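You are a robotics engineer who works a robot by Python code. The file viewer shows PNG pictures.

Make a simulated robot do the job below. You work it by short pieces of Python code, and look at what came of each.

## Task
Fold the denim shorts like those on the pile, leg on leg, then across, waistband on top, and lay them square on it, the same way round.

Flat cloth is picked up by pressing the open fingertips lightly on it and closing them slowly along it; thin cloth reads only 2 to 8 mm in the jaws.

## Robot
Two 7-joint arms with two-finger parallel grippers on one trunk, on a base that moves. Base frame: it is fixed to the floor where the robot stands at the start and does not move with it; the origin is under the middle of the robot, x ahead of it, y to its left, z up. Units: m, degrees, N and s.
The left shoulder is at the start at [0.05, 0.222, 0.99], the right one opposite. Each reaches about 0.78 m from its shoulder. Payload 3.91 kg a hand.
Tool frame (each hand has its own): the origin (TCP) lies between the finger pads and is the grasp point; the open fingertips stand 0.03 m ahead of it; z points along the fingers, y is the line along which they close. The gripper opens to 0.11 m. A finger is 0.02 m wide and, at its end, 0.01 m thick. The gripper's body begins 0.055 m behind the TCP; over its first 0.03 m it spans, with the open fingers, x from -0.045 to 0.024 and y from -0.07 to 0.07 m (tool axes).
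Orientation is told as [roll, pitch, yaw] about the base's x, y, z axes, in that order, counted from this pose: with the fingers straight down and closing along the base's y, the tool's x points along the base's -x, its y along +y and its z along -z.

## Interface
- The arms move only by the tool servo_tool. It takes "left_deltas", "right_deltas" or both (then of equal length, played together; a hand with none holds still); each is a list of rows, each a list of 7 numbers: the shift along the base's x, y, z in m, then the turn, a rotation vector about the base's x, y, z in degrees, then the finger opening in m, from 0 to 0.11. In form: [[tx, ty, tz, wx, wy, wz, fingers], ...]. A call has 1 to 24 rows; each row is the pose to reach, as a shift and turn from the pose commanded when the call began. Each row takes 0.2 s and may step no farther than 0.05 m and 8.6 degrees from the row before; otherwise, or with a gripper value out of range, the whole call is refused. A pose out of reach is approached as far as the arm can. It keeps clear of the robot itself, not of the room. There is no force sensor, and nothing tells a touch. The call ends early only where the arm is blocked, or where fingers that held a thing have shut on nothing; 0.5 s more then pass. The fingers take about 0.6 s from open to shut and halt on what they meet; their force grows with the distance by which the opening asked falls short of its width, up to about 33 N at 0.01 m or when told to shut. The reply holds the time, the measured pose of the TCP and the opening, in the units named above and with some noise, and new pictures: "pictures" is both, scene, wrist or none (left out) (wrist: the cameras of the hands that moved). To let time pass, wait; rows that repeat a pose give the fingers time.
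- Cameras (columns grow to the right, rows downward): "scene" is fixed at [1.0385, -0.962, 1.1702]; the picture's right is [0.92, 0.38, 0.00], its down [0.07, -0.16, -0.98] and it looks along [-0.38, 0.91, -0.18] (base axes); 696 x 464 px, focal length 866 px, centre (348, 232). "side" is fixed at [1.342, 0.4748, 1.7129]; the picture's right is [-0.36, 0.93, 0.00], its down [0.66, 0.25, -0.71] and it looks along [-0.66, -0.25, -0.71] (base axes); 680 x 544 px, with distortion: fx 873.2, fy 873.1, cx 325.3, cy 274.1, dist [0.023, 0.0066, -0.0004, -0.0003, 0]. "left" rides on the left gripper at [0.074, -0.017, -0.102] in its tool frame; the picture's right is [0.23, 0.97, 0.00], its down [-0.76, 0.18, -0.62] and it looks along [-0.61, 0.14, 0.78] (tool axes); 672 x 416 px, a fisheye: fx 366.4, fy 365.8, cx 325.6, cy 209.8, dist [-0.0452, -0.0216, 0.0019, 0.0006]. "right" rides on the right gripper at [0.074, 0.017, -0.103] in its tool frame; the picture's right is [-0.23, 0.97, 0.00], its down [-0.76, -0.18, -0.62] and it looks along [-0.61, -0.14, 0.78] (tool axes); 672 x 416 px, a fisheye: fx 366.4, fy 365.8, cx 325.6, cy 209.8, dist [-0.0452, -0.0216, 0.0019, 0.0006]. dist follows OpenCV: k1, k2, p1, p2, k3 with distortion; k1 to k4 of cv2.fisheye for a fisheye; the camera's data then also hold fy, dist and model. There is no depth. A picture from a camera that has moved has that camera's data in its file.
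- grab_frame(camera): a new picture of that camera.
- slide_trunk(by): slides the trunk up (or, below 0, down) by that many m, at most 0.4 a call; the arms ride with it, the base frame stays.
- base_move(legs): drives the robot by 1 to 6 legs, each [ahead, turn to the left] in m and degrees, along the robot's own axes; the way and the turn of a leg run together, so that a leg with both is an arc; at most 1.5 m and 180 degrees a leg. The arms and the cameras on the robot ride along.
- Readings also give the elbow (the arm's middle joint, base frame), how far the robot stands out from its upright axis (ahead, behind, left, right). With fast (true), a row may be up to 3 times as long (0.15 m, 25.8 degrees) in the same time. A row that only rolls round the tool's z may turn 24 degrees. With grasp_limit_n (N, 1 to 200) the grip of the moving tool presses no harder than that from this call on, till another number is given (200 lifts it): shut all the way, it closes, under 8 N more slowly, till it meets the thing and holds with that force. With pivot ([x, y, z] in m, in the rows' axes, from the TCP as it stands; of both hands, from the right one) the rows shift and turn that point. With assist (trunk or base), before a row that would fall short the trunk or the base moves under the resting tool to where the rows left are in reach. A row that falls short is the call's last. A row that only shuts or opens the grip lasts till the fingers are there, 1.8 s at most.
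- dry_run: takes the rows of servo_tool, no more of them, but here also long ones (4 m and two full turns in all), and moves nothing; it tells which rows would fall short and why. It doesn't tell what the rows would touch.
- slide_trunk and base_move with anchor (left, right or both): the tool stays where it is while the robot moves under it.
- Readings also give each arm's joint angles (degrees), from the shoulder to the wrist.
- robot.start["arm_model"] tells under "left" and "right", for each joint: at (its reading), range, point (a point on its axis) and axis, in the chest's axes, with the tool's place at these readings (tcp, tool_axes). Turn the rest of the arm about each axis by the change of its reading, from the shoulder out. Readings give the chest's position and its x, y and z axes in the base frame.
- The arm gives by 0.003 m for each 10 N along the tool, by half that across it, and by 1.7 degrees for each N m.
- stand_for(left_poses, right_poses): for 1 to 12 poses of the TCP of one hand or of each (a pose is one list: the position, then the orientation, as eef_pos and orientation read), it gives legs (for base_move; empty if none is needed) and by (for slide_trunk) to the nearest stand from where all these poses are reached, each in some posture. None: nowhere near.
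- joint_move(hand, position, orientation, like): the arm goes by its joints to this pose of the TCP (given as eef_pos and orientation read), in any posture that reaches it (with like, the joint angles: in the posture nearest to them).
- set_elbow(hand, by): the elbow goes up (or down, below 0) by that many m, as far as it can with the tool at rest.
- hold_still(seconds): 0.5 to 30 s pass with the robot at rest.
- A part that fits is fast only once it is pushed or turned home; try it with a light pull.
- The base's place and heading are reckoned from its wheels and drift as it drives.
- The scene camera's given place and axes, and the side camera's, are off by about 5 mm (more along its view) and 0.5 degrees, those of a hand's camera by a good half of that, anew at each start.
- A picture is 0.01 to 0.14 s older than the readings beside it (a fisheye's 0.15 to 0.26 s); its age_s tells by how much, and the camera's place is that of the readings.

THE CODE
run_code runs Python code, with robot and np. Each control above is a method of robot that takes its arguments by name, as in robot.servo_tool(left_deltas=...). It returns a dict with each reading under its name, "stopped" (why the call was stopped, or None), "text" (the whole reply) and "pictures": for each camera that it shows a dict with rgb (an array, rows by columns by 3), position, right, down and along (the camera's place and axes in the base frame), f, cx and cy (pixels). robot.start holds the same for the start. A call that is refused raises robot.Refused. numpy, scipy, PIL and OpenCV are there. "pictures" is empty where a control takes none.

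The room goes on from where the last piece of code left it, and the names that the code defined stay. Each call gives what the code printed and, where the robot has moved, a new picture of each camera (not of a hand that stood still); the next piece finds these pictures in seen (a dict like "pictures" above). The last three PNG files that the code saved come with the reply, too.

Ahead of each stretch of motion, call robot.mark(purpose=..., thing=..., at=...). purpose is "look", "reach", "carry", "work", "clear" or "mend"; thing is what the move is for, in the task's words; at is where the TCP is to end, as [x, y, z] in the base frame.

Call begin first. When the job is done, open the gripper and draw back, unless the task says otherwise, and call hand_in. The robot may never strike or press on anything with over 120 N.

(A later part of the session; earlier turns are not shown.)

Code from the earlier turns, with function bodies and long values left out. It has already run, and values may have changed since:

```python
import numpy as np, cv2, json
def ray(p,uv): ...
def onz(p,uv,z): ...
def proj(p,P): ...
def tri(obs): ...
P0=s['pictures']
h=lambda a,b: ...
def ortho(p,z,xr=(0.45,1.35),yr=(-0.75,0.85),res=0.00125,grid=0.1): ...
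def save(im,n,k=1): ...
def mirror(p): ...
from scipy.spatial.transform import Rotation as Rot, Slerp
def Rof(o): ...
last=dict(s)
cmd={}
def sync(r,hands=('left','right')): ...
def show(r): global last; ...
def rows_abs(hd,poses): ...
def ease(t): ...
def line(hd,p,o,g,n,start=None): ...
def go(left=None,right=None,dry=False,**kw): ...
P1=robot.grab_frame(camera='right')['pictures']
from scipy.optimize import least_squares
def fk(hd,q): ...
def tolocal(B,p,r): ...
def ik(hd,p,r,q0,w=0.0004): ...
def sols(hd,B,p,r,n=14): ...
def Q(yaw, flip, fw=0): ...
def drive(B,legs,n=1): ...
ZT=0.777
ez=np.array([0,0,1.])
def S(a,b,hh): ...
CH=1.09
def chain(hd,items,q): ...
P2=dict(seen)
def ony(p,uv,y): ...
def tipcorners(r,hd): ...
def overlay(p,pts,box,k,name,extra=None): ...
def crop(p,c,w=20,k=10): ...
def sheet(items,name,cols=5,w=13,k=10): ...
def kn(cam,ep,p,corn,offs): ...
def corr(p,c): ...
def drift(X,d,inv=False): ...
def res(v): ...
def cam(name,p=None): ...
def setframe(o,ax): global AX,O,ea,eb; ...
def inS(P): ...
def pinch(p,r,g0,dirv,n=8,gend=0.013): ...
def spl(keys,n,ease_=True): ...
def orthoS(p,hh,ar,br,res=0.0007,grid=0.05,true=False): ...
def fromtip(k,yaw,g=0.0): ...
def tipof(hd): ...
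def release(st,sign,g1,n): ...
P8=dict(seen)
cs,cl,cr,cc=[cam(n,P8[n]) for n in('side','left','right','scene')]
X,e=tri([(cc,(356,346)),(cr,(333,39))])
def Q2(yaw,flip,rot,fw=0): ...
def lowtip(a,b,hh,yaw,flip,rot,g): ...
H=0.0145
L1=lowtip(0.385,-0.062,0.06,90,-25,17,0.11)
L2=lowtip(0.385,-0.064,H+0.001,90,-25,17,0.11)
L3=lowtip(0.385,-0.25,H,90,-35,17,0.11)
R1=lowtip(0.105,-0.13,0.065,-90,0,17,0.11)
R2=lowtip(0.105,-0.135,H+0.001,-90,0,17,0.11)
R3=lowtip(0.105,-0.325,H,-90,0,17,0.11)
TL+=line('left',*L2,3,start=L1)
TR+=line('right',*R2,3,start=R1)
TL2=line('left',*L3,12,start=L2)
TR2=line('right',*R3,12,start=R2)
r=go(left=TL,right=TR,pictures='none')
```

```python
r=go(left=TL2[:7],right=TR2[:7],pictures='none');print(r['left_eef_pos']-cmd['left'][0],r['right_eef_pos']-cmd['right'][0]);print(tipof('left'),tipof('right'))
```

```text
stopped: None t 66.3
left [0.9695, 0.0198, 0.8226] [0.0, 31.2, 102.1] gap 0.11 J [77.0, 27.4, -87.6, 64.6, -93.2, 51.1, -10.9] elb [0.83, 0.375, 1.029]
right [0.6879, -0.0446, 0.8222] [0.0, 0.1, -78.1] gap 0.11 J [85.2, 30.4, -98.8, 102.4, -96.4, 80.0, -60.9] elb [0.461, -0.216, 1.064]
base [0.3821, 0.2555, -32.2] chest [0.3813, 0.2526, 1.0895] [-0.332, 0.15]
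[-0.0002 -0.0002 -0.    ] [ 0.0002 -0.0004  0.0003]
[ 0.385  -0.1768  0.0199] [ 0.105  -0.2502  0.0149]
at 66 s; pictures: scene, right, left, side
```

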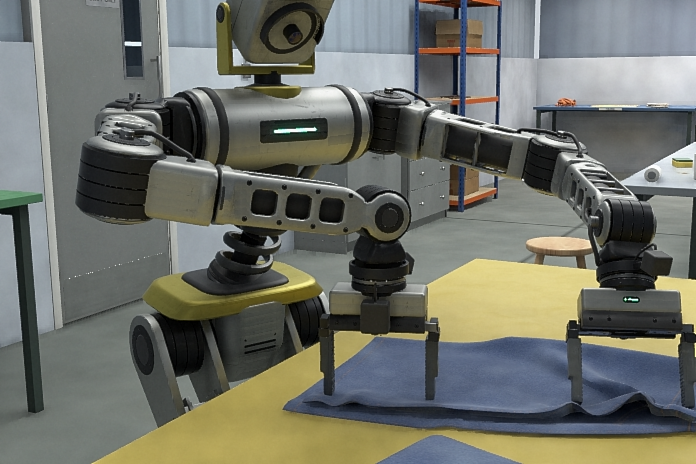

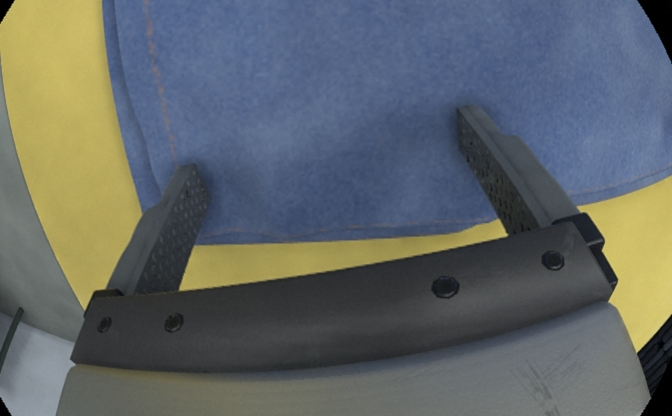

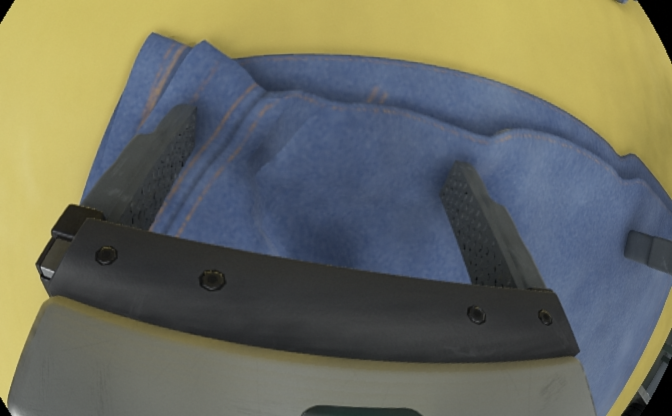

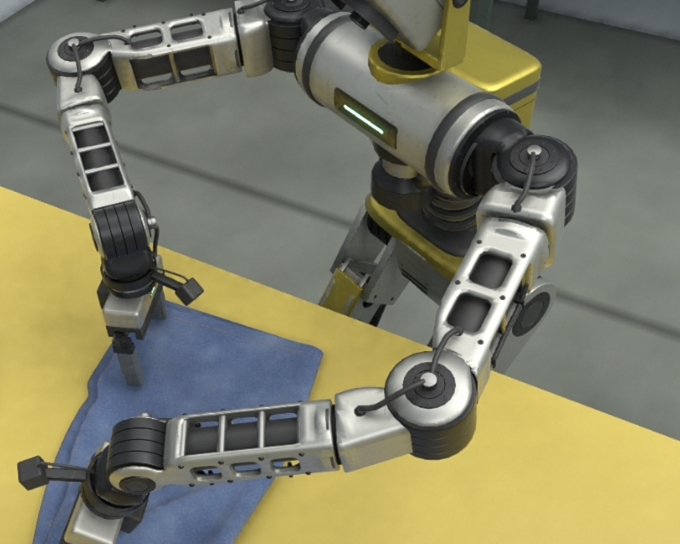

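```python
A=TL2[7:]+line('left',S(0.33,-0.19,0.21),Q2(90,-25,10),0.11,6,start=TL2[-1])
B=TR2[7:]+line('right',S(0.08,-0.35,0.21),Q2(-90,10,10),0.11,6,start=TR2[-1])
r=go(left=A,right=B,dry=True)
if 'every row is in reach' in r['text']:
    r=go(left=A,right=B,pictures='none')
    P9={n:robot.grab_frame(camera=n)['pictures'][n] for n in('side','left','right','scene')}
    a=orthoS(cam('side',P9['side']),0.013,(-0.05,0.52),(-0.38,0.08),true=True);b=orthoS(cam('left',P9['left']),0.013,(-0.05,0.52),(-0.38,0.08))
    save(np.hstack([a,b]),'o1.png');save(P9['scene']['rgb'][310:464,270:696],'c1.png',3.3)
```

```text
every row is in reach
stopped: None t 69.3
left [0.9166, -0.0031, 0.9872] [0.2, 25.2, 95.2] gap 0.11 J [94.3, 23.4, -83.3, 69.3, -86.2, 74.2, -6.9] elb [0.832, 0.352, 1.113]
right [0.6537, -0.1413, 0.9873] [0.3, 10.1, -84.8] gap 0.11 J [99.6, 46.9, -87.1, 97.1, -72.4, 96.2, -74.7] elb [0.381, -0.249, 1.127]
base [0.3821, 0.2555, -32.2] chest [0.3812, 0.2524, 1.0895] [-0.332, 0.15]
at 69 s; pictures: scene, right, left, side, o1.png, c1.png
```

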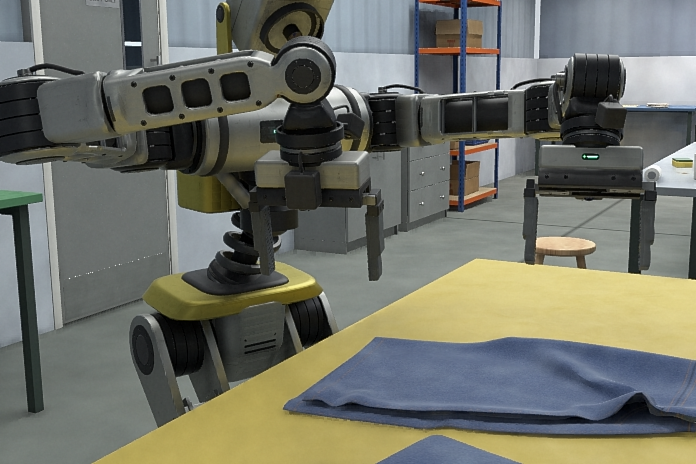

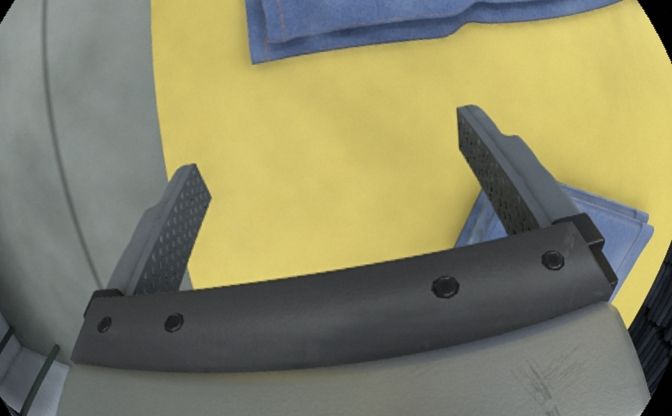

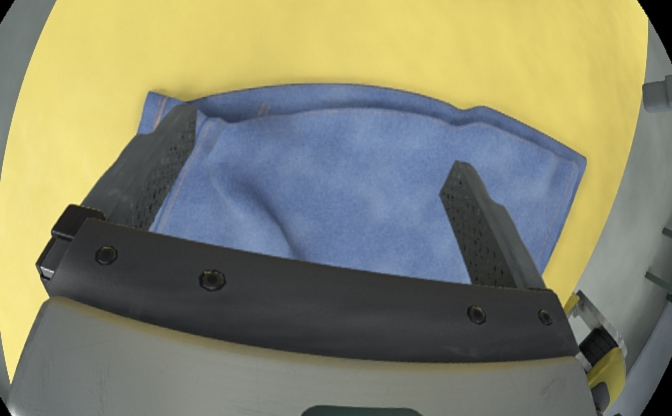

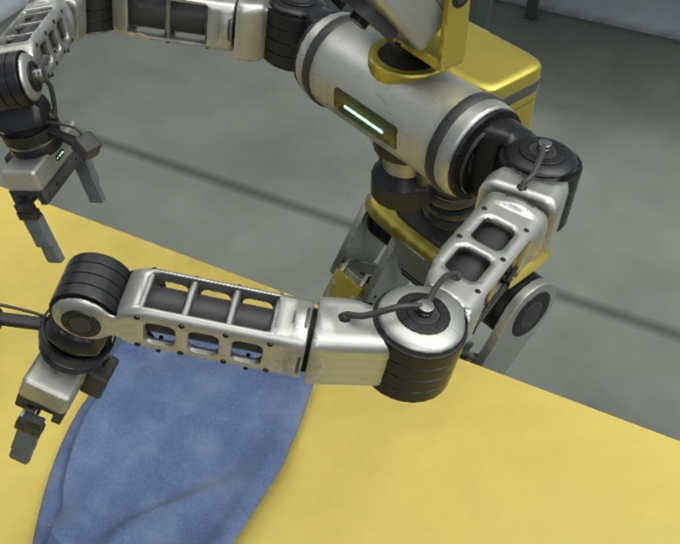

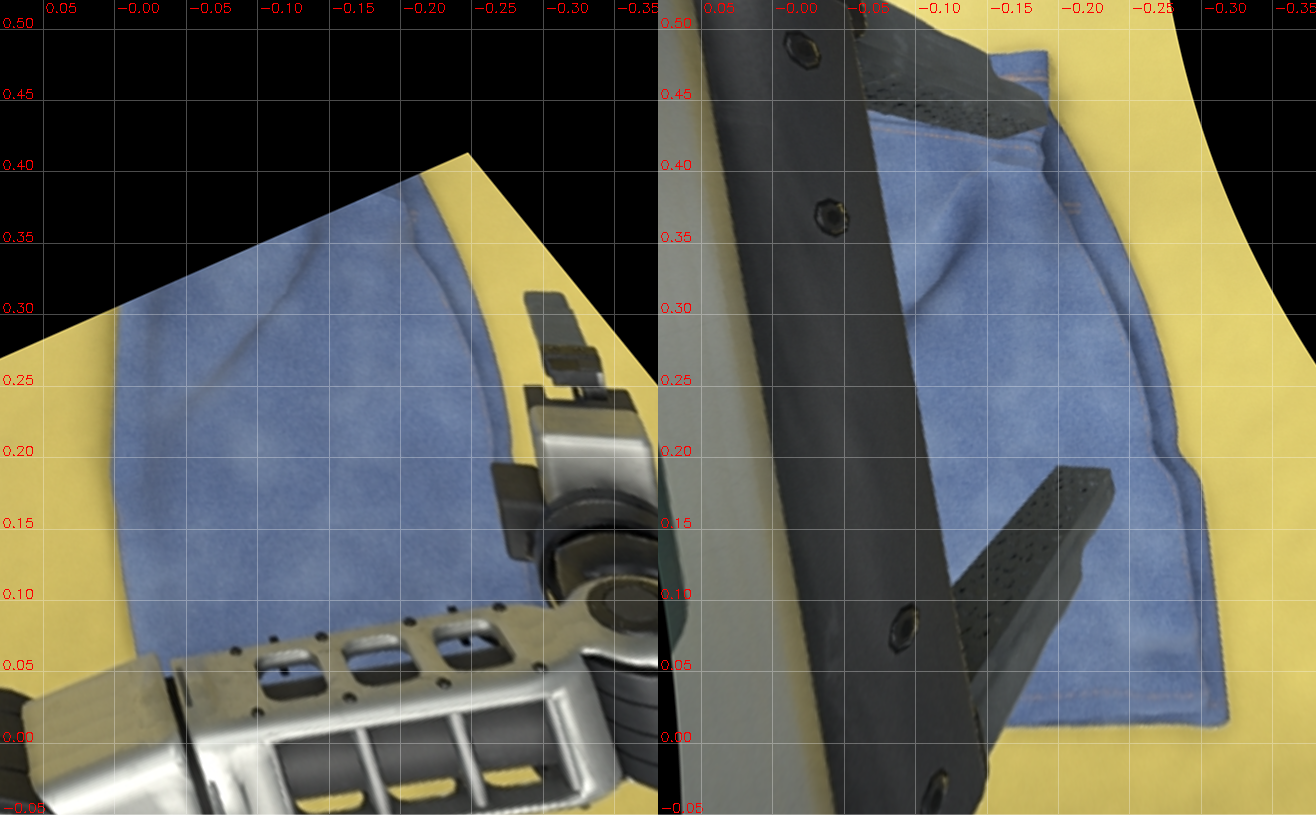

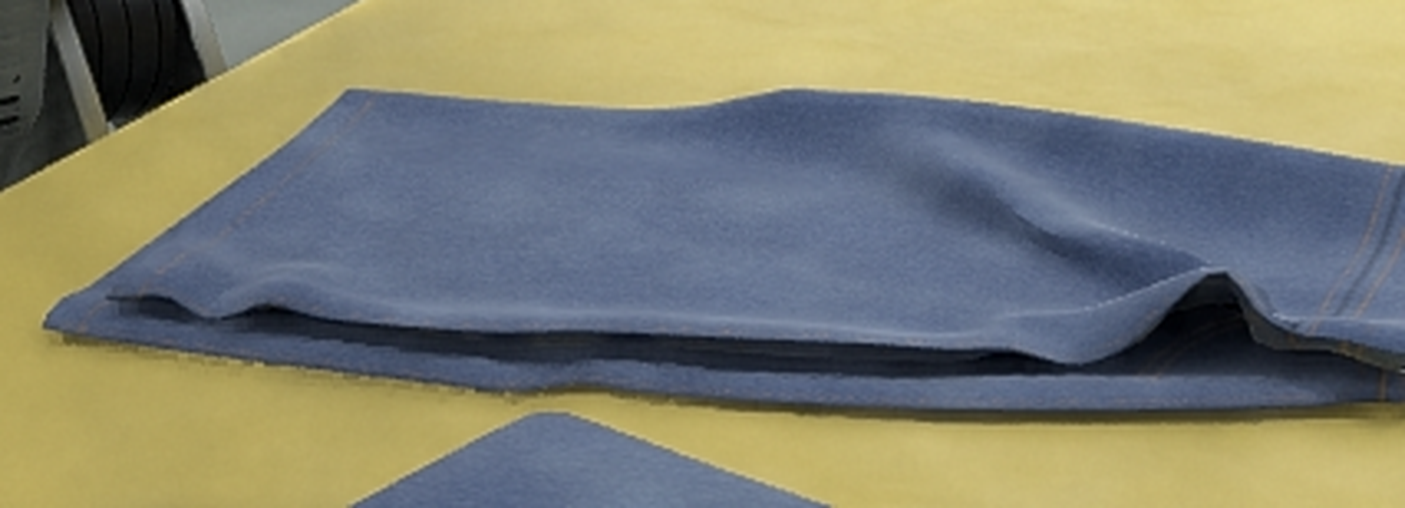

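```python
c1=cam('right',P1['right']);c2=cam('right',P2['right']);csn=cam('scene',P0['scene']);cl0=cam('left',P0['left'])
pts={'waist_in':[(c1,(393.3,209.2)),(c2,(386,171))],'waist_out':[(c1,(298.3,214.6)),(c2,(297,175)),(cl0,(8,296.5))],'hem_out_top':[(c1,(241,193)),(c2,(245,152.5))],'hem_out_low':[(c1,(229,186.4)),(c2,(233,146.5))],
 'fold_in':[(c1,(420,104.5)),(c2,(404,66)),(csn,(434,435))],'fold_out':[(c1,(226,111)),(c2,(232,70))]}
it=[]
for n,o_ in pts.items():
    print(n,tri(o_),onz(o_[0][0],o_[0][1],0.83)[0],onz(o_[1][0],o_[1][1],0.83)[0]);it+=o_
sheet(it,'c1.png')
save(np.hstack([ortho(c1,0.83,xr=(0.65,1.15),yr=(-0.62,-0.15),res=0.0007,grid=0.05),ortho(c2,0.83,xr=(0.65,1.15),yr=(-0.62,-0.15),res=0.0007,grid=0.05)]),'o1.png')
```

```text
waist_in (array([ 1.0789, -0.2973,  0.8282]), [0.0007, 0.0007]) [ 1.0759 -0.2979  0.83  ] [ 1.0766 -0.2965  0.83  ]
waist_out (array([ 1.0146, -0.4787,  0.8304]), [0.0013, 0.0008, 0.0021]) [ 1.0171 -0.4787  0.83  ] [ 1.0162 -0.4789  0.83  ]
hem_out_top (array([ 0.9096, -0.5484,  0.8294]), [0.0001, 0.0001]) [ 0.9088 -0.5482  0.83  ] [ 0.9091 -0.548   0.83  ]
hem_out_low (array([ 0.8933, -0.5667,  0.82  ]), [0.001, 0.001]) [ 0.8828 -0.5586  0.83  ] [ 0.8839 -0.5617  0.83  ]
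fold_in (array([ 0.8163, -0.2148,  0.8298]), [0.0003, 0.0018, 0.002]) [ 0.816  -0.2151  0.83  ] [ 0.8142 -0.2156  0.83  ]
fold_out (array([ 0.7135, -0.4697,  0.8487]), [0.002, 0.002]) [ 0.7277 -0.4777  0.83  ] [ 0.7228 -0.4791  0.83  ]
at 69 s; pictures: c1.png, o1.png
```

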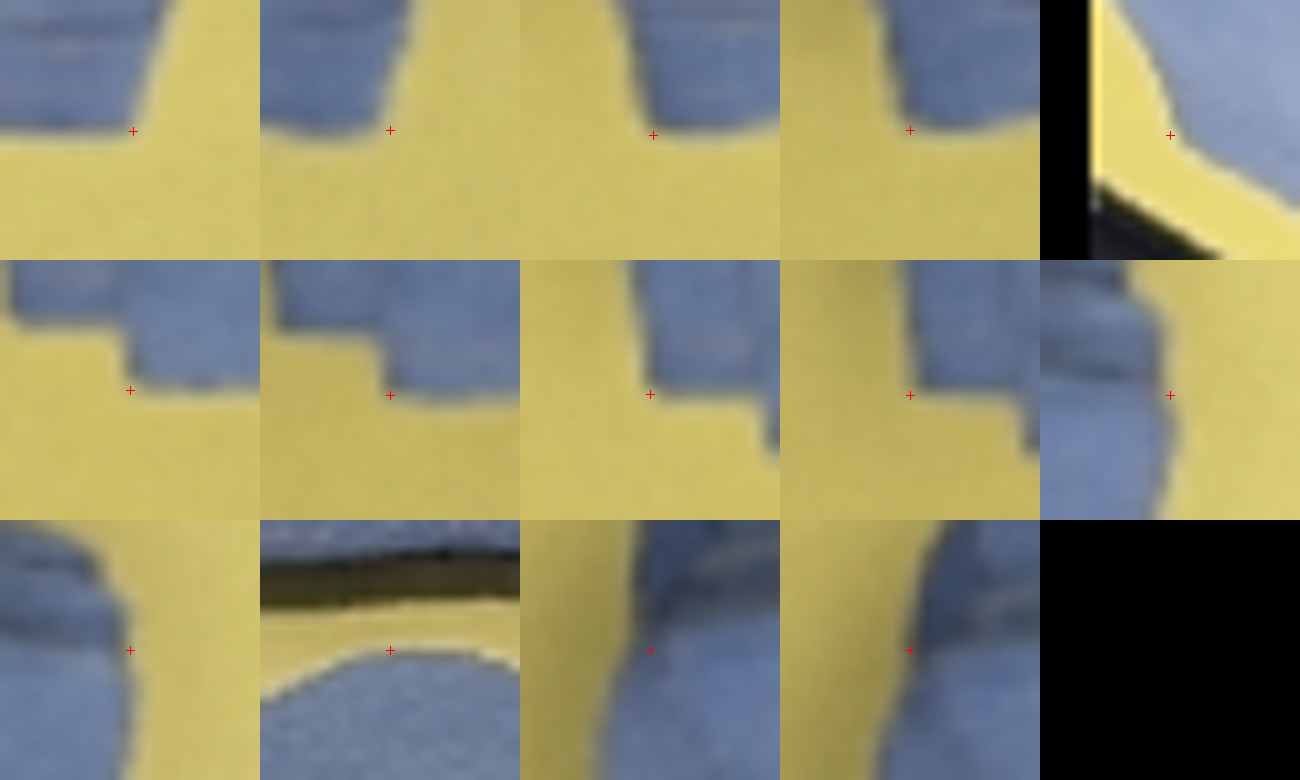

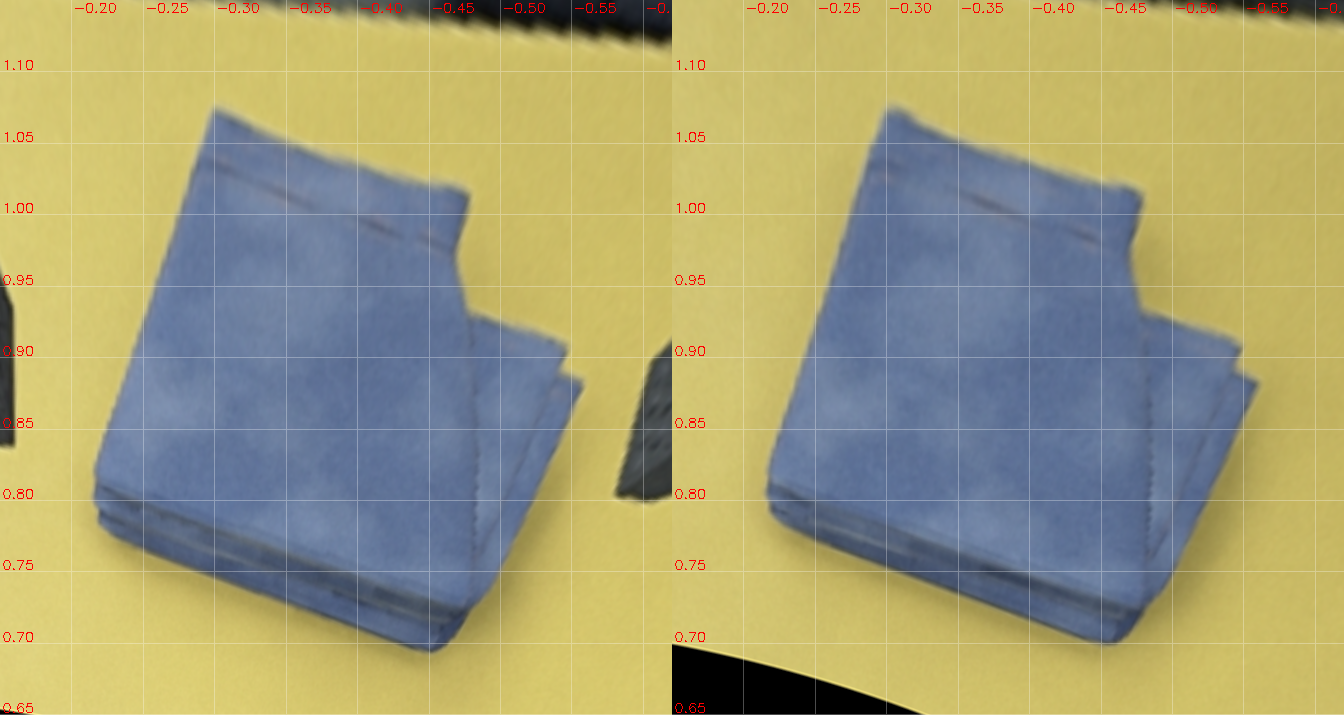

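```python
R9=dict(last)
# D: odom -> true, as rotation th about the origin and shift t
def o2t(P,D): return Rot.from_euler('z',D[2],degrees=True).apply(np.array(P,float))+[D[0],D[1],0]
def t2o(P,D): return Rot.from_euler('z',-D[2],degrees=True).apply(np.array(P,float)-[D[0],D[1],0])
def camT(p,D):
    q=dict(p);Z=Rot.from_euler('z',D[2],degrees=True)
    for k in('right','down','along'): q[k]=Z.apply(p[k])
    q['position']=o2t(p['position'],D);return q
th=2.6;D=np.array([0,0,th]);D[:2]=(np.array([0.6125,0.216,0])-o2t([0.6043,0.2121,0],D))[:2];print(D)
def tipsheet(R,P,D,name):
    ims=[]
    for c in('scene','side'):
        p=cam(c,P[c]);row=[]
        for hd in('right','left'):
            X=o2t(tipcorners(R,hd),D)
            for i in(0,1):
                u=proj(p,X[4*i:4*i+4]);c0=u.mean(0);w=15;k=10
                x0,y0=int(c0[0])-w,int(c0[1])-w
                big=cv2.copyMakeBorder(p['rgb'],400,400,400,400,cv2.BORDER_CONSTANT)
                if -380<x0<900 and -380<y0<800: im=cv2.resize(big[y0+400:y0+400+2*w,x0+400:x0+400+2*w],None,fx=k,fy=k,interpolation=cv2.INTER_CUBIC)
                else: im=np.zeros((2*w*k,2*w*k,3),np.uint8)
                for q in u: cv2.circle(im,(int((q[0]-x0)*k),int((q[1]-y0)*k)),3,(255,0,0),-1)
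                row.append(im)
        ims.append(np.hstack(row))
    save(np.vstack(ims),name)
tipsheet(R9,P9,D,'c1.png')
print('true base',o2t([0.3812,0.2524,0],D),-31.9+th)
PO=np.array([0.812,-0.214,0]);PA=-17.8
def frameT(o,ax):
    e1=np.array([np.cos(np.radians(ax)),np.sin(np.radians(ax)),0]);e2=np.array([-e1[1],e1[0],0])
    return lambda a,b,hh: np.array([o[0],o[1],0])+a*e1+b*e2+(ZT+hh)*ez
ST=frameT((0.6125,0.216),-2.6);PT=frameT(PO,PA)
def QQ(ax,yaw,flip,fw=0): return Rot.from_euler('z',ax,degrees=True)*Rot.from_euler('y',-fw,degrees=True)*Rot.from_euler('x',flip,degrees=True)*Rot.from_euler('z',yaw,degrees=True)
B3=(0.385,-0.13,-12,CH)
for hd,b,yaw,fl,q0 in(('left',-0.045,90,-20,last['left_joint angles']),('right',-0.24,-90,20,last['right_joint angles'])):
    print(hd)
    chain(hd,[('pre',B3,ST(0.205,b,0.13),QQ(-2.6,yaw,fl)),('g',B3,ST(0.205,b,0.043),QQ(-2.6,yaw,fl)),('up',B3,ST(0.205,b,0.2),QQ(-2.6,yaw,fl,10)),('up2',B3,ST(0.205,b-0.05,0.35),QQ(-2.6,yaw,fl,30)),
      ('mid',B3,(ST(0.205,b-0.05,0.37)+PT(0.25,b,0.37))/2,QQ(-10,yaw,fl,45)),('far',B3,PT(0.25,b,0.33),QQ(PA,yaw,fl,55)),('half',B3,PT(0.12,b,0.22),QQ(PA,yaw,fl,55)),('end',B3,PT(0.0,b,0.085),QQ(PA,yaw,fl,60))],q0)
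```

```text
[ 0.0184 -0.0233  2.6   ]
true base [0.3878 0.2461 0.    ] -29.299999999999997
left
pre        [ 0.36   0.375 -0.183] [ 88.  90. -89. 110. -73.  80. -62.] err 0.0000 0.0 elb [ 0.07  0.52 -0.  ] wr [ 0.35  0.44 -0.  ]
g          [ 0.36   0.375 -0.27 ] [ 80.  87. -97. 107. -77.  65. -67.] err 0.0000 0.0 elb [ 0.08  0.52 -0.01] wr [ 0.35  0.44 -0.09]
up         [ 0.36   0.375 -0.113] [ 94.  94. -81. 115. -73.  83. -60.] err 0.0000 0.0 elb [0.05 0.52 0.  ] wr [0.32 0.43 0.06]
up2        [0.368 0.325 0.037] [109.  86. -67. 120. -74.  90. -47.] err 0.0000 0.0 elb [0.09 0.52 0.02] wr [0.27 0.38 0.19]
mid        [0.524 0.131 0.057] [ 106.   45.  -75.  104. -100.   73.  -34.] err 0.0000 0.0 elb [0.26 0.42 0.07] wr [0.4  0.19 0.18]
far        [ 0.679 -0.063  0.017] [ 100.    3.  -82.   51. -110.   49.  -51.] err 0.0000 0.0 elb [0.34 0.22 0.05] wr [0.54 0.02 0.12]
half       [ 0.55  -0.05  -0.093] [  86.   20.  -83.   99. -140.   61.  -17.] err 0.0000 0.0 elb [ 0.34  0.31 -0.02] wr [0.41 0.03 0.01]
end        [ 0.431 -0.038 -0.228] [ 120.  -13. -144.  120. -161.   62.   71.] err 0.0065 4.5 elb [0.31 0.15 0.13] wr [ 0.28  0.02 -0.13]
right
pre        [ 0.392  0.182 -0.183] [ 90.  -7. -91.  75. -84.  70. -19.] err 0.0000 0.0 elb [ 0.34 -0.16 -0.  ] wr [ 0.4   0.12 -0.  ]
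g          [ 0.392  0.182 -0.27 ] [ 81.  -8. -97.  71. -89.  63. -21.] err 0.0000 0.0 elb [ 0.34 -0.16 -0.05] wr [ 0.4   0.12 -0.09]
up         [ 0.392  0.182 -0.113] [ 99.  -6. -88.  82. -87.  71. -13.] err 0.0000 0.0 elb [ 0.34 -0.17  0.05] wr [0.37 0.11 0.06]
up2        [0.4   0.133 0.037] [115.   5. -79.  93. -90.  77. -11.] err 0.0000 0.0 elb [ 0.32 -0.23  0.13] wr [0.32 0.05 0.19]
mid        [ 0.53  -0.062  0.057] [ 111.   35.  -81.   99. -100.   69.  -31.] err 0.0000 0.0 elb [ 0.29 -0.38  0.09] wr [ 0.41 -0.13  0.18]
far        [ 0.66  -0.257  0.017] [ 100.   48.  -82.   78. -100.   50.  -61.] err 0.0000 0.0 elb [ 0.26 -0.43  0.04] wr [ 0.51 -0.31  0.12]
half       [ 0.53  -0.244 -0.093] [  87.   70.  -84.  118. -126.   45.  -32.] err 0.0000 0.0 elb [ 0.17 -0.49 -0.  ] wr [ 0.38 -0.29  0.01]
end        [ 0.411 -0.232 -0.228] [ -14.   51.   -7.  137. -161.   46.  -47.] err 0.0000 0.0 elb [ 0.02 -0.45 -0.19] wr [ 0.25 -0.28 -0.14]
at 69 s; pictures: c1.png
```

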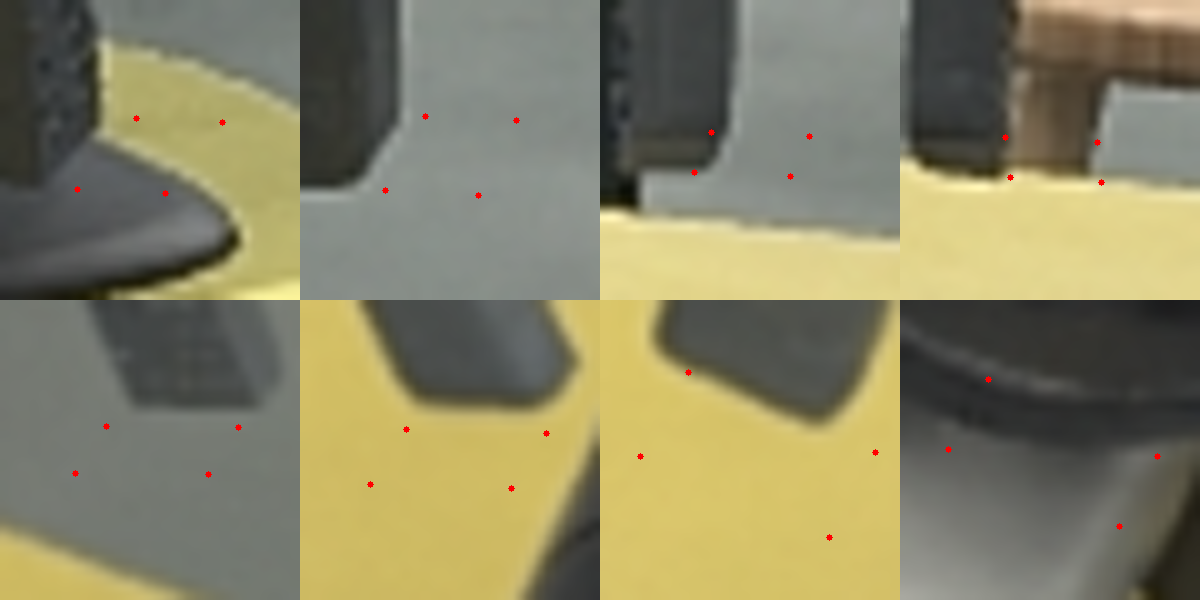

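```python
def fitD(R,P,D0,offs):
    obs=[]
    for (c,hd,i),of in offs.items():
        p=cam(c,P[c]);X=tipcorners(R,hd)[4*i:4*i+4].mean(0);obs.append((p,X,proj(p,o2t(X,D0))[0]+of))
    o=least_squares(lambda d:np.concatenate([proj(p,o2t(X,d))[0]-u for p,X,u in obs]),D0,x_scale=[.01,.01,1]);print(o.x,o.fun.round(1));return o.x
D=fitD(R9,P9,D,{('scene','right',0):(-12.3,0.3),('scene','right',1):(-12,0),('scene','left',0):(-9,-0.3),('scene','left',1):(-9.3,-0.3),('side','right',0):(4.5,-6.5),('side','right',1):(3.5,-8),('side','left',0):(0,-11)})
print('true base',o2t([0.3812,0.2524,0],D),-31.9+D[2])
for B3 in[(0.375,-0.14,-12,1.18)]:
  for hd,b,yaw,fl,q0 in(('left',-0.045,90,-20,last['left_joint angles']),('right',-0.24,-90,20,last['right_joint angles'])):
    print(hd,B3)
    chain(hd,[('pre',B3,ST(0.205,b,0.13),QQ(-2.6,yaw,fl)),('g',B3,ST(0.205,b,0.043),QQ(-2.6,yaw,fl)),('up',B3,ST(0.205,b,0.2),QQ(-2.6,yaw,fl,10)),('up2',B3,ST(0.205,b-0.05,0.35),QQ(-2.6,yaw,fl,25)),
      ('mid',B3,(ST(0.205,b-0.05,0.37)+PT(0.25,b,0.37))/2,QQ(-10,yaw,fl,35)),('far',B3,PT(0.26,b,0.33),QQ(PA,yaw,fl,45)),('half',B3,PT(0.12,b,0.22),QQ(PA,yaw,fl,48)),('3/4',B3,PT(0.06,b,0.15),QQ(PA,yaw,fl,50)),('end',B3,PT(0.0,b,0.085),QQ(PA,yaw,fl,55)),('out',B3,PT(-0.06,b,0.125),QQ(PA,yaw,fl,50))],q0)
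```

```text
[ 0.0077 -0.0147  1.6514] [ 1.4 -1.  -0.1 -0.3 -1.5  1.  -1.1  0.6 -0.3  0.5 -0.1  0.8 -0.3  0.5]
true base [0.3814 0.2486 0.    ] -30.248582019630014
left (0.375, -0.14, -12, 1.18)
pre        [ 0.368  0.387 -0.273] [ 79.  86. -96. 103. -75.  65. -69.] err 0.0000 0.0 elb [ 0.09  0.52 -0.01] wr [ 0.36  0.45 -0.09]
g          [ 0.368  0.387 -0.36 ] [  69.   79. -101.   95.  -75.   51.  -75.] err 0.0000 0.0 elb [ 0.12  0.51 -0.03] wr [ 0.36  0.45 -0.18]
up         [ 0.368  0.387 -0.203] [ 81.  94. -87. 113. -78.  67. -67.] err 0.0000 0.0 elb [0.05 0.52 0.  ] wr [ 0.33  0.45 -0.03]
up2        [ 0.376  0.337 -0.053] [ 96.  93. -72. 123. -78.  78. -52.] err 0.0000 0.0 elb [0.06 0.52 0.01] wr [0.29 0.39 0.11]
mid        [ 0.532  0.143 -0.033] [ 97.  47. -78. 104. -99.  70. -36.] err 0.0000 0.0 elb [0.26 0.43 0.03] wr [0.43 0.2  0.11]
far        [ 0.697 -0.053 -0.073] [  93.   -2.  -81.   38. -102.   50.  -62.] err 0.0000 0.0 elb [0.35 0.19 0.02] wr [0.58 0.02 0.05]
half       [ 0.558 -0.038 -0.183] [  73.   20.  -81.   94. -142.   57.  -23.] err 0.0000 0.0 elb [ 0.32  0.31 -0.08] wr [ 0.43  0.04 -0.06]
3/4        [ 0.498 -0.032 -0.253] [  61.   24.  -84.  105. -161.   58.  -13.] err 0.0000 0.0 elb [ 0.3   0.33 -0.13] wr [ 0.37  0.05 -0.14]
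end        [ 0.438 -0.026 -0.318] [ 103.   -7. -144.  108. -161.   59.   58.] err 0.0119 8.9 elb [0.34 0.17 0.05] wr [ 0.3   0.02 -0.19]
out        [ 0.379 -0.02  -0.278] [ 113.  -10. -144.  124. -161.   63.   70.] err 0.0066 4.6 elb [0.32 0.16 0.1 ] wr [ 0.25  0.04 -0.15]
right (0.375, -0.14, -12, 1.18)
pre        [ 0.4    0.194 -0.273] [ 79. -11. -95.  66. -91.  65. -23.] err 0.0000 0.0 elb [ 0.33 -0.15 -0.06] wr [ 0.41  0.13 -0.09]
g          [ 0.4    0.194 -0.36 ] [  69.  -14. -100.   56.  -94.   57.  -30.] err 0.0000 0.0 elb [ 0.31 -0.13 -0.1 ] wr [ 0.41  0.13 -0.18]
up         [ 0.4    0.194 -0.203] [ 88.  -8. -93.  78. -97.  66. -14.] err 0.0000 0.0 elb [ 0.34 -0.16 -0.01] wr [ 0.38  0.13 -0.03]
up2        [ 0.408  0.145 -0.053] [104.   3. -83.  94. -98.  73.  -9.] err 0.0000 0.0 elb [ 0.34 -0.22  0.07] wr [0.34 0.07 0.11]
mid        [ 0.538 -0.05  -0.033] [ 101.   33.  -83.   97. -100.   68.  -30.] err 0.0000 0.0 elb [ 0.31 -0.37  0.05] wr [ 0.44 -0.12  0.11]
far        [ 0.677 -0.247 -0.073] [ 91.  43. -82.  70. -98.  51. -64.] err 0.0000 0.0 elb [ 0.28 -0.41  0.01] wr [ 0.55 -0.3   0.05]
half       [ 0.538 -0.232 -0.183] [  72.   64.  -81.  112. -131.   43.  -31.] err 0.0000 0.0 elb [ 0.19 -0.48 -0.04] wr [ 0.4  -0.28 -0.06]
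3/4        [ 0.478 -0.226 -0.253] [  56.   69.  -81.  121. -158.   39.  -13.] err 0.0000 0.0 elb [ 0.16 -0.49 -0.07] wr [ 0.34 -0.28 -0.14]
end        [ 0.419 -0.22  -0.318] [ -15.   36.  -11.  124. -161.   42.  -62.] err 0.0000 0.0 elb [ 0.01 -0.39 -0.24] wr [ 0.27 -0.27 -0.22]
out        [ 0.359 -0.214 -0.278] [ -24.   39.   -5.  140. -159.   53.  -58.] err 0.0000 0.0 elb [-0.03 -0.41 -0.22] wr [ 0.22 -0.27 -0.16]
at 69 s; pictures: none, as the robot has not moved
```

```python
from scipy.optimize import minimize
E0=np.array([0.421,-0.7791]);E1=np.array([0.5996,0.8129]);tE=(E1-E0)/np.linalg.norm(E1-E0);nE=np.array([tE[1],-tE[0]])
body=np.array([(0.0,0.18),(0.0,-0.18),(-0.16,0.2),(-0.16,-0.2),(-0.06,0.2),(-0.06,-0.2),(-0.29,0.15),(-0.29,-0.15)])
def clear(path):
    o=[]
    for x,y,t in path:
        c,s_=np.cos(np.radians(t)),np.sin(np.radians(t));P=body@np.array([[c,s_],[-s_,c]])+[x,y]
        o.append((-(P-E0)@nE).min())
    return np.array(o)
print('at the scanner stop',clear([(0.3647,0.246,30.6)]),'now',clear([(0.3814,0.2486,-30.2)]))
Bs=(0.3814,0.2486,-30.2);Bg=(0.365,-0.145,-12)
def legs_(v): return [(v[2*i],v[2*i+1]*100) for i in range(len(v)//2)]
def cost(v): return sum(np.hypot(v[2*i],0.45*v[2*i+1]) for i in range(len(v)//2))
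best=None
for x0 in([-0.2,-0.6,0.3,0,0.3,0.78],[-0.15,-0.2,0.05,-0.45,0.55,0.8]):
    o=minimize(cost,x0,method='SLSQP',constraints=[{'type':'eq','fun':lambda v:(drive(Bs,legs_(v))[-1]-Bg)*[1,1,0.01]},{'type':'ineq','fun':lambda v:clear(drive(Bs,legs_(v),10))-np.r_[np.full(10,0.078),np.full(20,0.10)]}])
    print(o.success,o.fun,np.round(legs_(o.x),3).tolist())
    if o.success and(best is None or o.fun<best.fun): best=o
LEG2=[[round(float(a),3),round(float(b),1)] for a,b in legs_(best.x)];pth=drive(Bs,LEG2,5);print(np.c_[pth,clear(pth)].round(3))
for B3 in[(0.365,-0.145,-12,1.09)]:
  for hd,b,yaw,fl,q0 in(('left',-0.045,90,-17,last['left_joint angles']),('right',-0.235,-90,17,last['right_joint angles'])):
    print(hd,B3)
    chain(hd,[('pre',B3,ST(0.205,b,0.13),QQ(-2.6,yaw,fl)),('g',B3,ST(0.205,b,0.043),QQ(-2.6,yaw,fl)),('up',B3,ST(0.205,b,0.2),QQ(-2.6,yaw,fl,10)),('up2',B3,ST(0.205,b-0.05,0.35),QQ(-2.6,yaw,fl,25)),
      ('mid',B3,(ST(0.205,b-0.05,0.37)+PT(0.25,b,0.37))/2,QQ(-10,yaw,fl,35)),('far',B3,PT(0.25,b,0.33),QQ(PA,yaw,fl,50)),('half',B3,PT(0.12,b,0.22),QQ(PA,yaw,fl,48)),('3/4',B3,PT(0.06,b,0.15),QQ(PA,yaw,fl,46)),('end',B3,PT(0.0,b,0.09),QQ(PA,yaw,fl,45)),('out',B3,PT(-0.05,b,0.14),QQ(PA,yaw,fl,40))],q0)
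```

```text
at the scanner stop [0.0619] now [0.0813]
True 1.3060529421577642 [[-0.3, -49.263], [0.358, -26.248], [0.362, 93.712]]
True 1.306051959477308 [[-0.3, -49.263], [0.358, -26.249], [0.362, 93.712]]
[[   0.332    0.283  -40.06     0.107]
 [   0.29     0.325  -49.92     0.129]
 [   0.256    0.374  -59.78     0.149]
 [   0.23     0.429  -69.64     0.164]
 [   0.214    0.486  -79.5      0.173]
 [   0.224    0.415  -84.74     0.145]
 [   0.227    0.344  -89.98     0.126]
 [   0.224    0.272  -95.22     0.114]
 [   0.214    0.202 -100.46     0.104]
 [   0.198    0.132 -105.7      0.1  ]
 [   0.19     0.06   -86.96     0.136]
 [   0.205   -0.01   -68.22     0.141]
 [   0.243   -0.072  -49.48     0.133]
 [   0.298   -0.118  -30.74     0.122]
 [   0.365   -0.145  -12.       0.109]]
left (0.365, -0.145, -12, 1.09)
pre        [ 0.377  0.394 -0.183] [ 88.  87. -88. 105. -75.  82. -64.] err 0.0000 0.0 elb [ 0.09  0.52 -0.  ] wr [ 0.37  0.45 -0.  ]
g          [ 0.377  0.394 -0.27 ] [ 79.  84. -95. 102. -78.  68. -68.] err 0.0000 0.0 elb [ 0.1   0.52 -0.01] wr [ 0.37  0.45 -0.09]
up         [ 0.377  0.394 -0.113] [ 93.  91. -81. 110. -75.  85. -62.] err 0.0000 0.0 elb [0.07 0.52 0.  ] wr [0.34 0.44 0.07]
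up2        [0.385 0.344 0.037] [109.  81. -69. 112. -75.  96. -48.] err 0.0000 0.0 elb [0.11 0.51 0.03] wr [0.3  0.39 0.2 ]
mid        [0.54  0.15  0.057] [108.  41. -76.  92. -92.  81. -40.] err 0.0000 0.0 elb [0.27 0.4  0.08] wr [0.43 0.2  0.21]
far        [ 0.696 -0.045  0.017] [ 102.   -2.  -82.   39. -102.   54.  -59.] err 0.0000 0.0 elb [0.34 0.19 0.06] wr [0.56 0.02 0.13]
half       [ 0.566 -0.031 -0.093] [  90.   20.  -85.   94. -128.   61.  -22.] err 0.0000 0.0 elb [0.34 0.31 0.  ] wr [0.44 0.04 0.03]
3/4        [ 0.507 -0.025 -0.163] [  82.   24.  -88.  107. -139.   64.  -10.] err 0.0000 0.0 elb [ 0.33  0.33 -0.04] wr [ 0.38  0.04 -0.04]
end        [ 0.447 -0.019 -0.223] [  74.   26.  -93.  117. -152.   68.   -1.] err 0.0000 0.0 elb [ 0.31  0.34 -0.08] wr [ 0.32  0.05 -0.09]
out        [ 0.397 -0.014 -0.173] [  80.   27.  -88.  128. -139.   79.    1.] err 0.0000 0.0 elb [ 0.32  0.34 -0.05] wr [ 0.29  0.05 -0.03]
right (0.365, -0.145, -12, 1.09)
pre        [ 0.408  0.206 -0.183] [ 91. -15. -92.  62. -81.  73. -24.] err 0.0000 0.0 elb [ 0.33 -0.12  0.  ] wr [ 0.42  0.15 -0.  ]
g          [ 0.408  0.206 -0.27 ] [ 82. -16. -98.  58. -86.  65. -26.] err 0.0000 0.0 elb [ 0.33 -0.12 -0.04] wr [ 0.42  0.15 -0.09]
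up         [ 0.408  0.206 -0.113] [100. -13. -89.  70. -85.  73. -17.] err 0.0000 0.0 elb [ 0.33 -0.14  0.05] wr [0.39 0.15 0.07]
up2        [0.416 0.157 0.037] [116.  -3. -80.  79. -85.  79. -17.] err 0.0000 0.0 elb [ 0.31 -0.19  0.13] wr [0.35 0.09 0.2 ]
mid        [ 0.546 -0.038  0.057] [112.  25. -83.  84. -91.  76. -35.] err 0.0000 0.0 elb [ 0.31 -0.33  0.11] wr [ 0.44 -0.1   0.21]
far        [ 0.677 -0.234  0.017] [103.  40. -85.  70. -99.  55. -59.] err 0.0000 0.0 elb [ 0.28 -0.4   0.05] wr [ 0.53 -0.27  0.13]
half       [ 0.547 -0.22  -0.093] [  93.   61.  -88.  112. -120.   54.  -31.] err 0.0000 0.0 elb [ 0.21 -0.47  0.01] wr [ 0.41 -0.26  0.03]
3/4        [ 0.488 -0.214 -0.163] [  84.   67.  -91.  125. -134.   52.  -19.] err 0.0000 0.0 elb [ 0.18 -0.49 -0.01] wr [ 0.35 -0.26 -0.04]
end        [ 0.428 -0.208 -0.223] [  74.   71.  -95.  134. -152.   52.   -7.] err 0.0000 0.0 elb [ 0.16 -0.5  -0.03] wr [ 0.29 -0.25 -0.09]
out        [ 0.378 -0.203 -0.173] [  84.   76.  -92.  141. -128.   58.  -16.] err 0.0153 3.1 elb [ 0.14 -0.51 -0.01] wr [ 0.28 -0.25 -0.03]
at 69 s; pictures: none, as the robot has not moved
```

```python
robot.mark(purpose='reach',thing='denim shorts and the pile',at=[0.955,-0.205,0.987])
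r=robot.base_move(legs=LEG2);show(r);sync(r)
```

```text
stopped: None t 77.8
left [0.934, -0.214, 0.9871] [0.2, 25.2, 113.7] gap 0.11 J [94.2, 23.3, -83.3, 69.2, -86.2, 74.2, -6.9] elb [0.7409, 0.095, 1.112]
right [0.7287, -0.4278, 0.9873] [0.2, 10.1, -66.3] gap 0.11 J [99.5, 46.8, -87.0, 97.0, -72.5, 96.2, -74.7] elb [0.504, -0.616, 1.126]
base [0.3443, -0.1425, -13.4] chest [0.3451, -0.1408, 1.0895] [-0.331, 0.151]
at 78 s; pictures: scene, right, left, side
```

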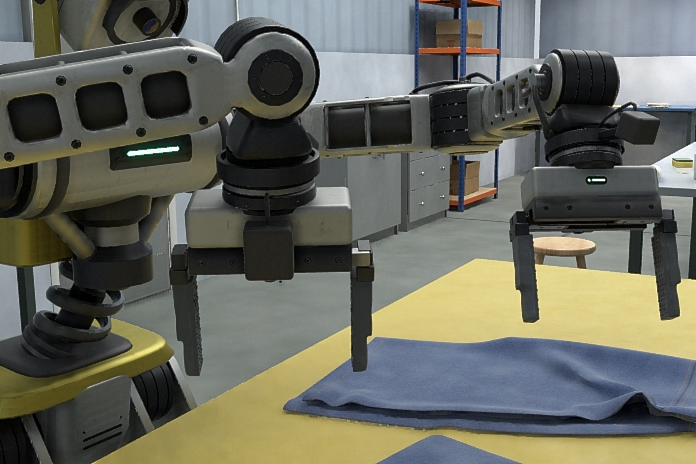

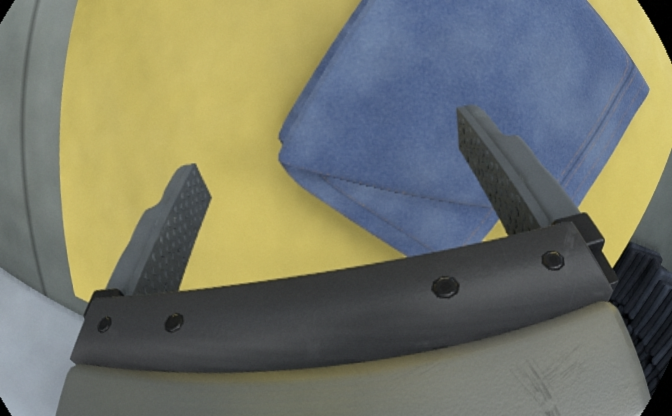

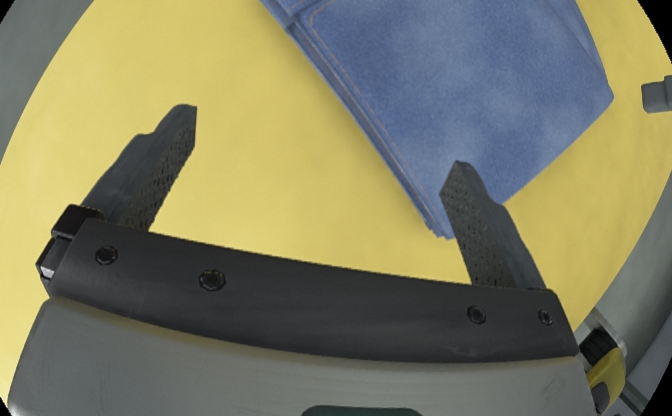

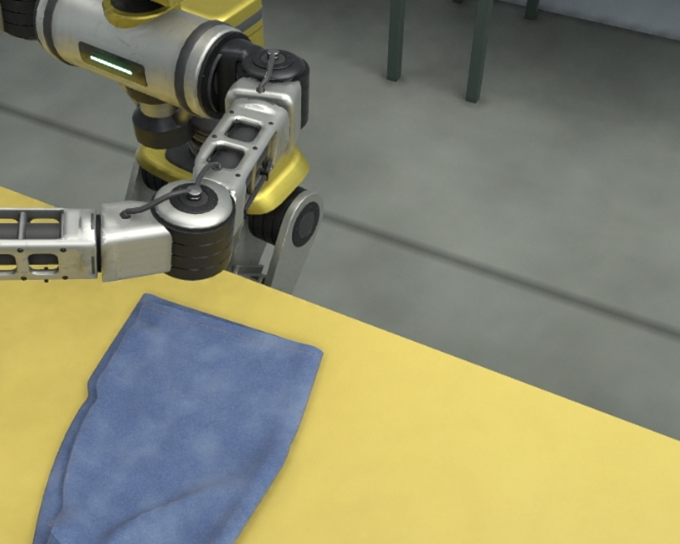

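```python
P10=dict(seen);R10=dict(last)
cl,cr,cc=cam('left',P10['left']),cam('right',P10['right']),cam('scene',P10['scene'])
tcR,tcL=tipcorners(R10,'right'),tipcorners(R10,'left')
tips=[(tcR[4*i:4*i+4].mean(0)) for i in(0,1)]+[(tcL[4*i:4*i+4].mean(0)) for i in(0,1)]
tips=sorted(tips,key=lambda X:proj(cc,o2t(X,D))[0,0]);uvs=[(193.5,373),(359.5,368.5),(531,320),(670,318)]
edge=[(62,100),(61,180),(67,250)]
def rs(d):
    o=[(proj(cc,o2t(X,d))[0]-u)/1.0 for X,u in zip(tips,uvs)]
    o.append((o2t(onz(cr,edge,ZT+0.001),d)[:,:2]-E0)@nE/0.003)
    o.append((o2t(onz(cl,(614,98),0.828)[0],d)[:2]-[0.727,-0.478])/0.006)
    o.append((o2t(onz(cr,(649,90),0.829)[0],d)[:2]-[1.016,-0.479])/0.005)
    return np.concatenate(o)
o=least_squares(rs,D,x_scale=[.01,.01,1]);D=o.x;print(D,o.fun.round(1))
print('true base',o2t([0.3451,-0.1408,0],D),-13.4+D[2])
tipsheet(R10,P10,D,'c1.png')
def orthoF(p,F,hh,ar,br,res=0.0007,grid=0.05):
    As=np.arange(ar[1],ar[0],-res);Bs=np.arange(br[1],br[0],-res);A,Bm=np.meshgrid(As,Bs,indexing='ij')
    X=F(A.reshape(-1,1),Bm.reshape(-1,1),hh);uv=(proj(p,X)-0.5).reshape(A.shape+(2,)).astype(np.float32)
    im=np.ascontiguousarray(cv2.remap(p['rgb'],uv[...,0],uv[...,1],cv2.INTER_CUBIC));ov=im.copy()
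    for x in np.arange(np.ceil(ar[0]/grid)*grid,ar[1],grid):
        r=int(round((ar[1]-x)/res));cv2.line(ov,(0,r),(im.shape[1],r),(255,255,255),1)
        for I in(im,ov):cv2.putText(I,f'{x:.2f}',(2,r-2),0,0.45,(255,0,0),1)
    for y in np.arange(np.ceil(br[0]/grid)*grid,br[1],grid):
        c=int(round((br[1]-y)/res));cv2.line(ov,(c,0),(c,im.shape[0]),(255,255,255),1)
        for I in(im,ov):cv2.putText(I,f'{y:.2f}',(c+2,12),0,0.45,(255,0,0),1)
    return cv2.addWeighted(im,0.7,ov,0.3,0)
save(np.hstack([orthoF(camT(cl,D),PT,0.052,(-0.07,0.34),(-0.37,0.07)),orthoF(camT(cr,D),PT,0.052,(-0.07,0.34),(-0.37,0.07))]),'o1.png')
save(orthoF(cam('side',P10['side']),ST,0.012,(-0.05,0.42),(-0.36,0.06),res=0.0006),'o2.png')
```

```text
[ 0.0276 -0.0097  0.5674] [-1.5  0.2 -3.6  0.9  1.1  5.5  1.8  5.4 -0.5 -0.8 -1.8 -0.3 -2.  11.7
 33.7]
true base [ 0.3741 -0.1471  0.    ] -12.832629999537097
at 78 s; pictures: c1.png, o1.png, o2.png
```

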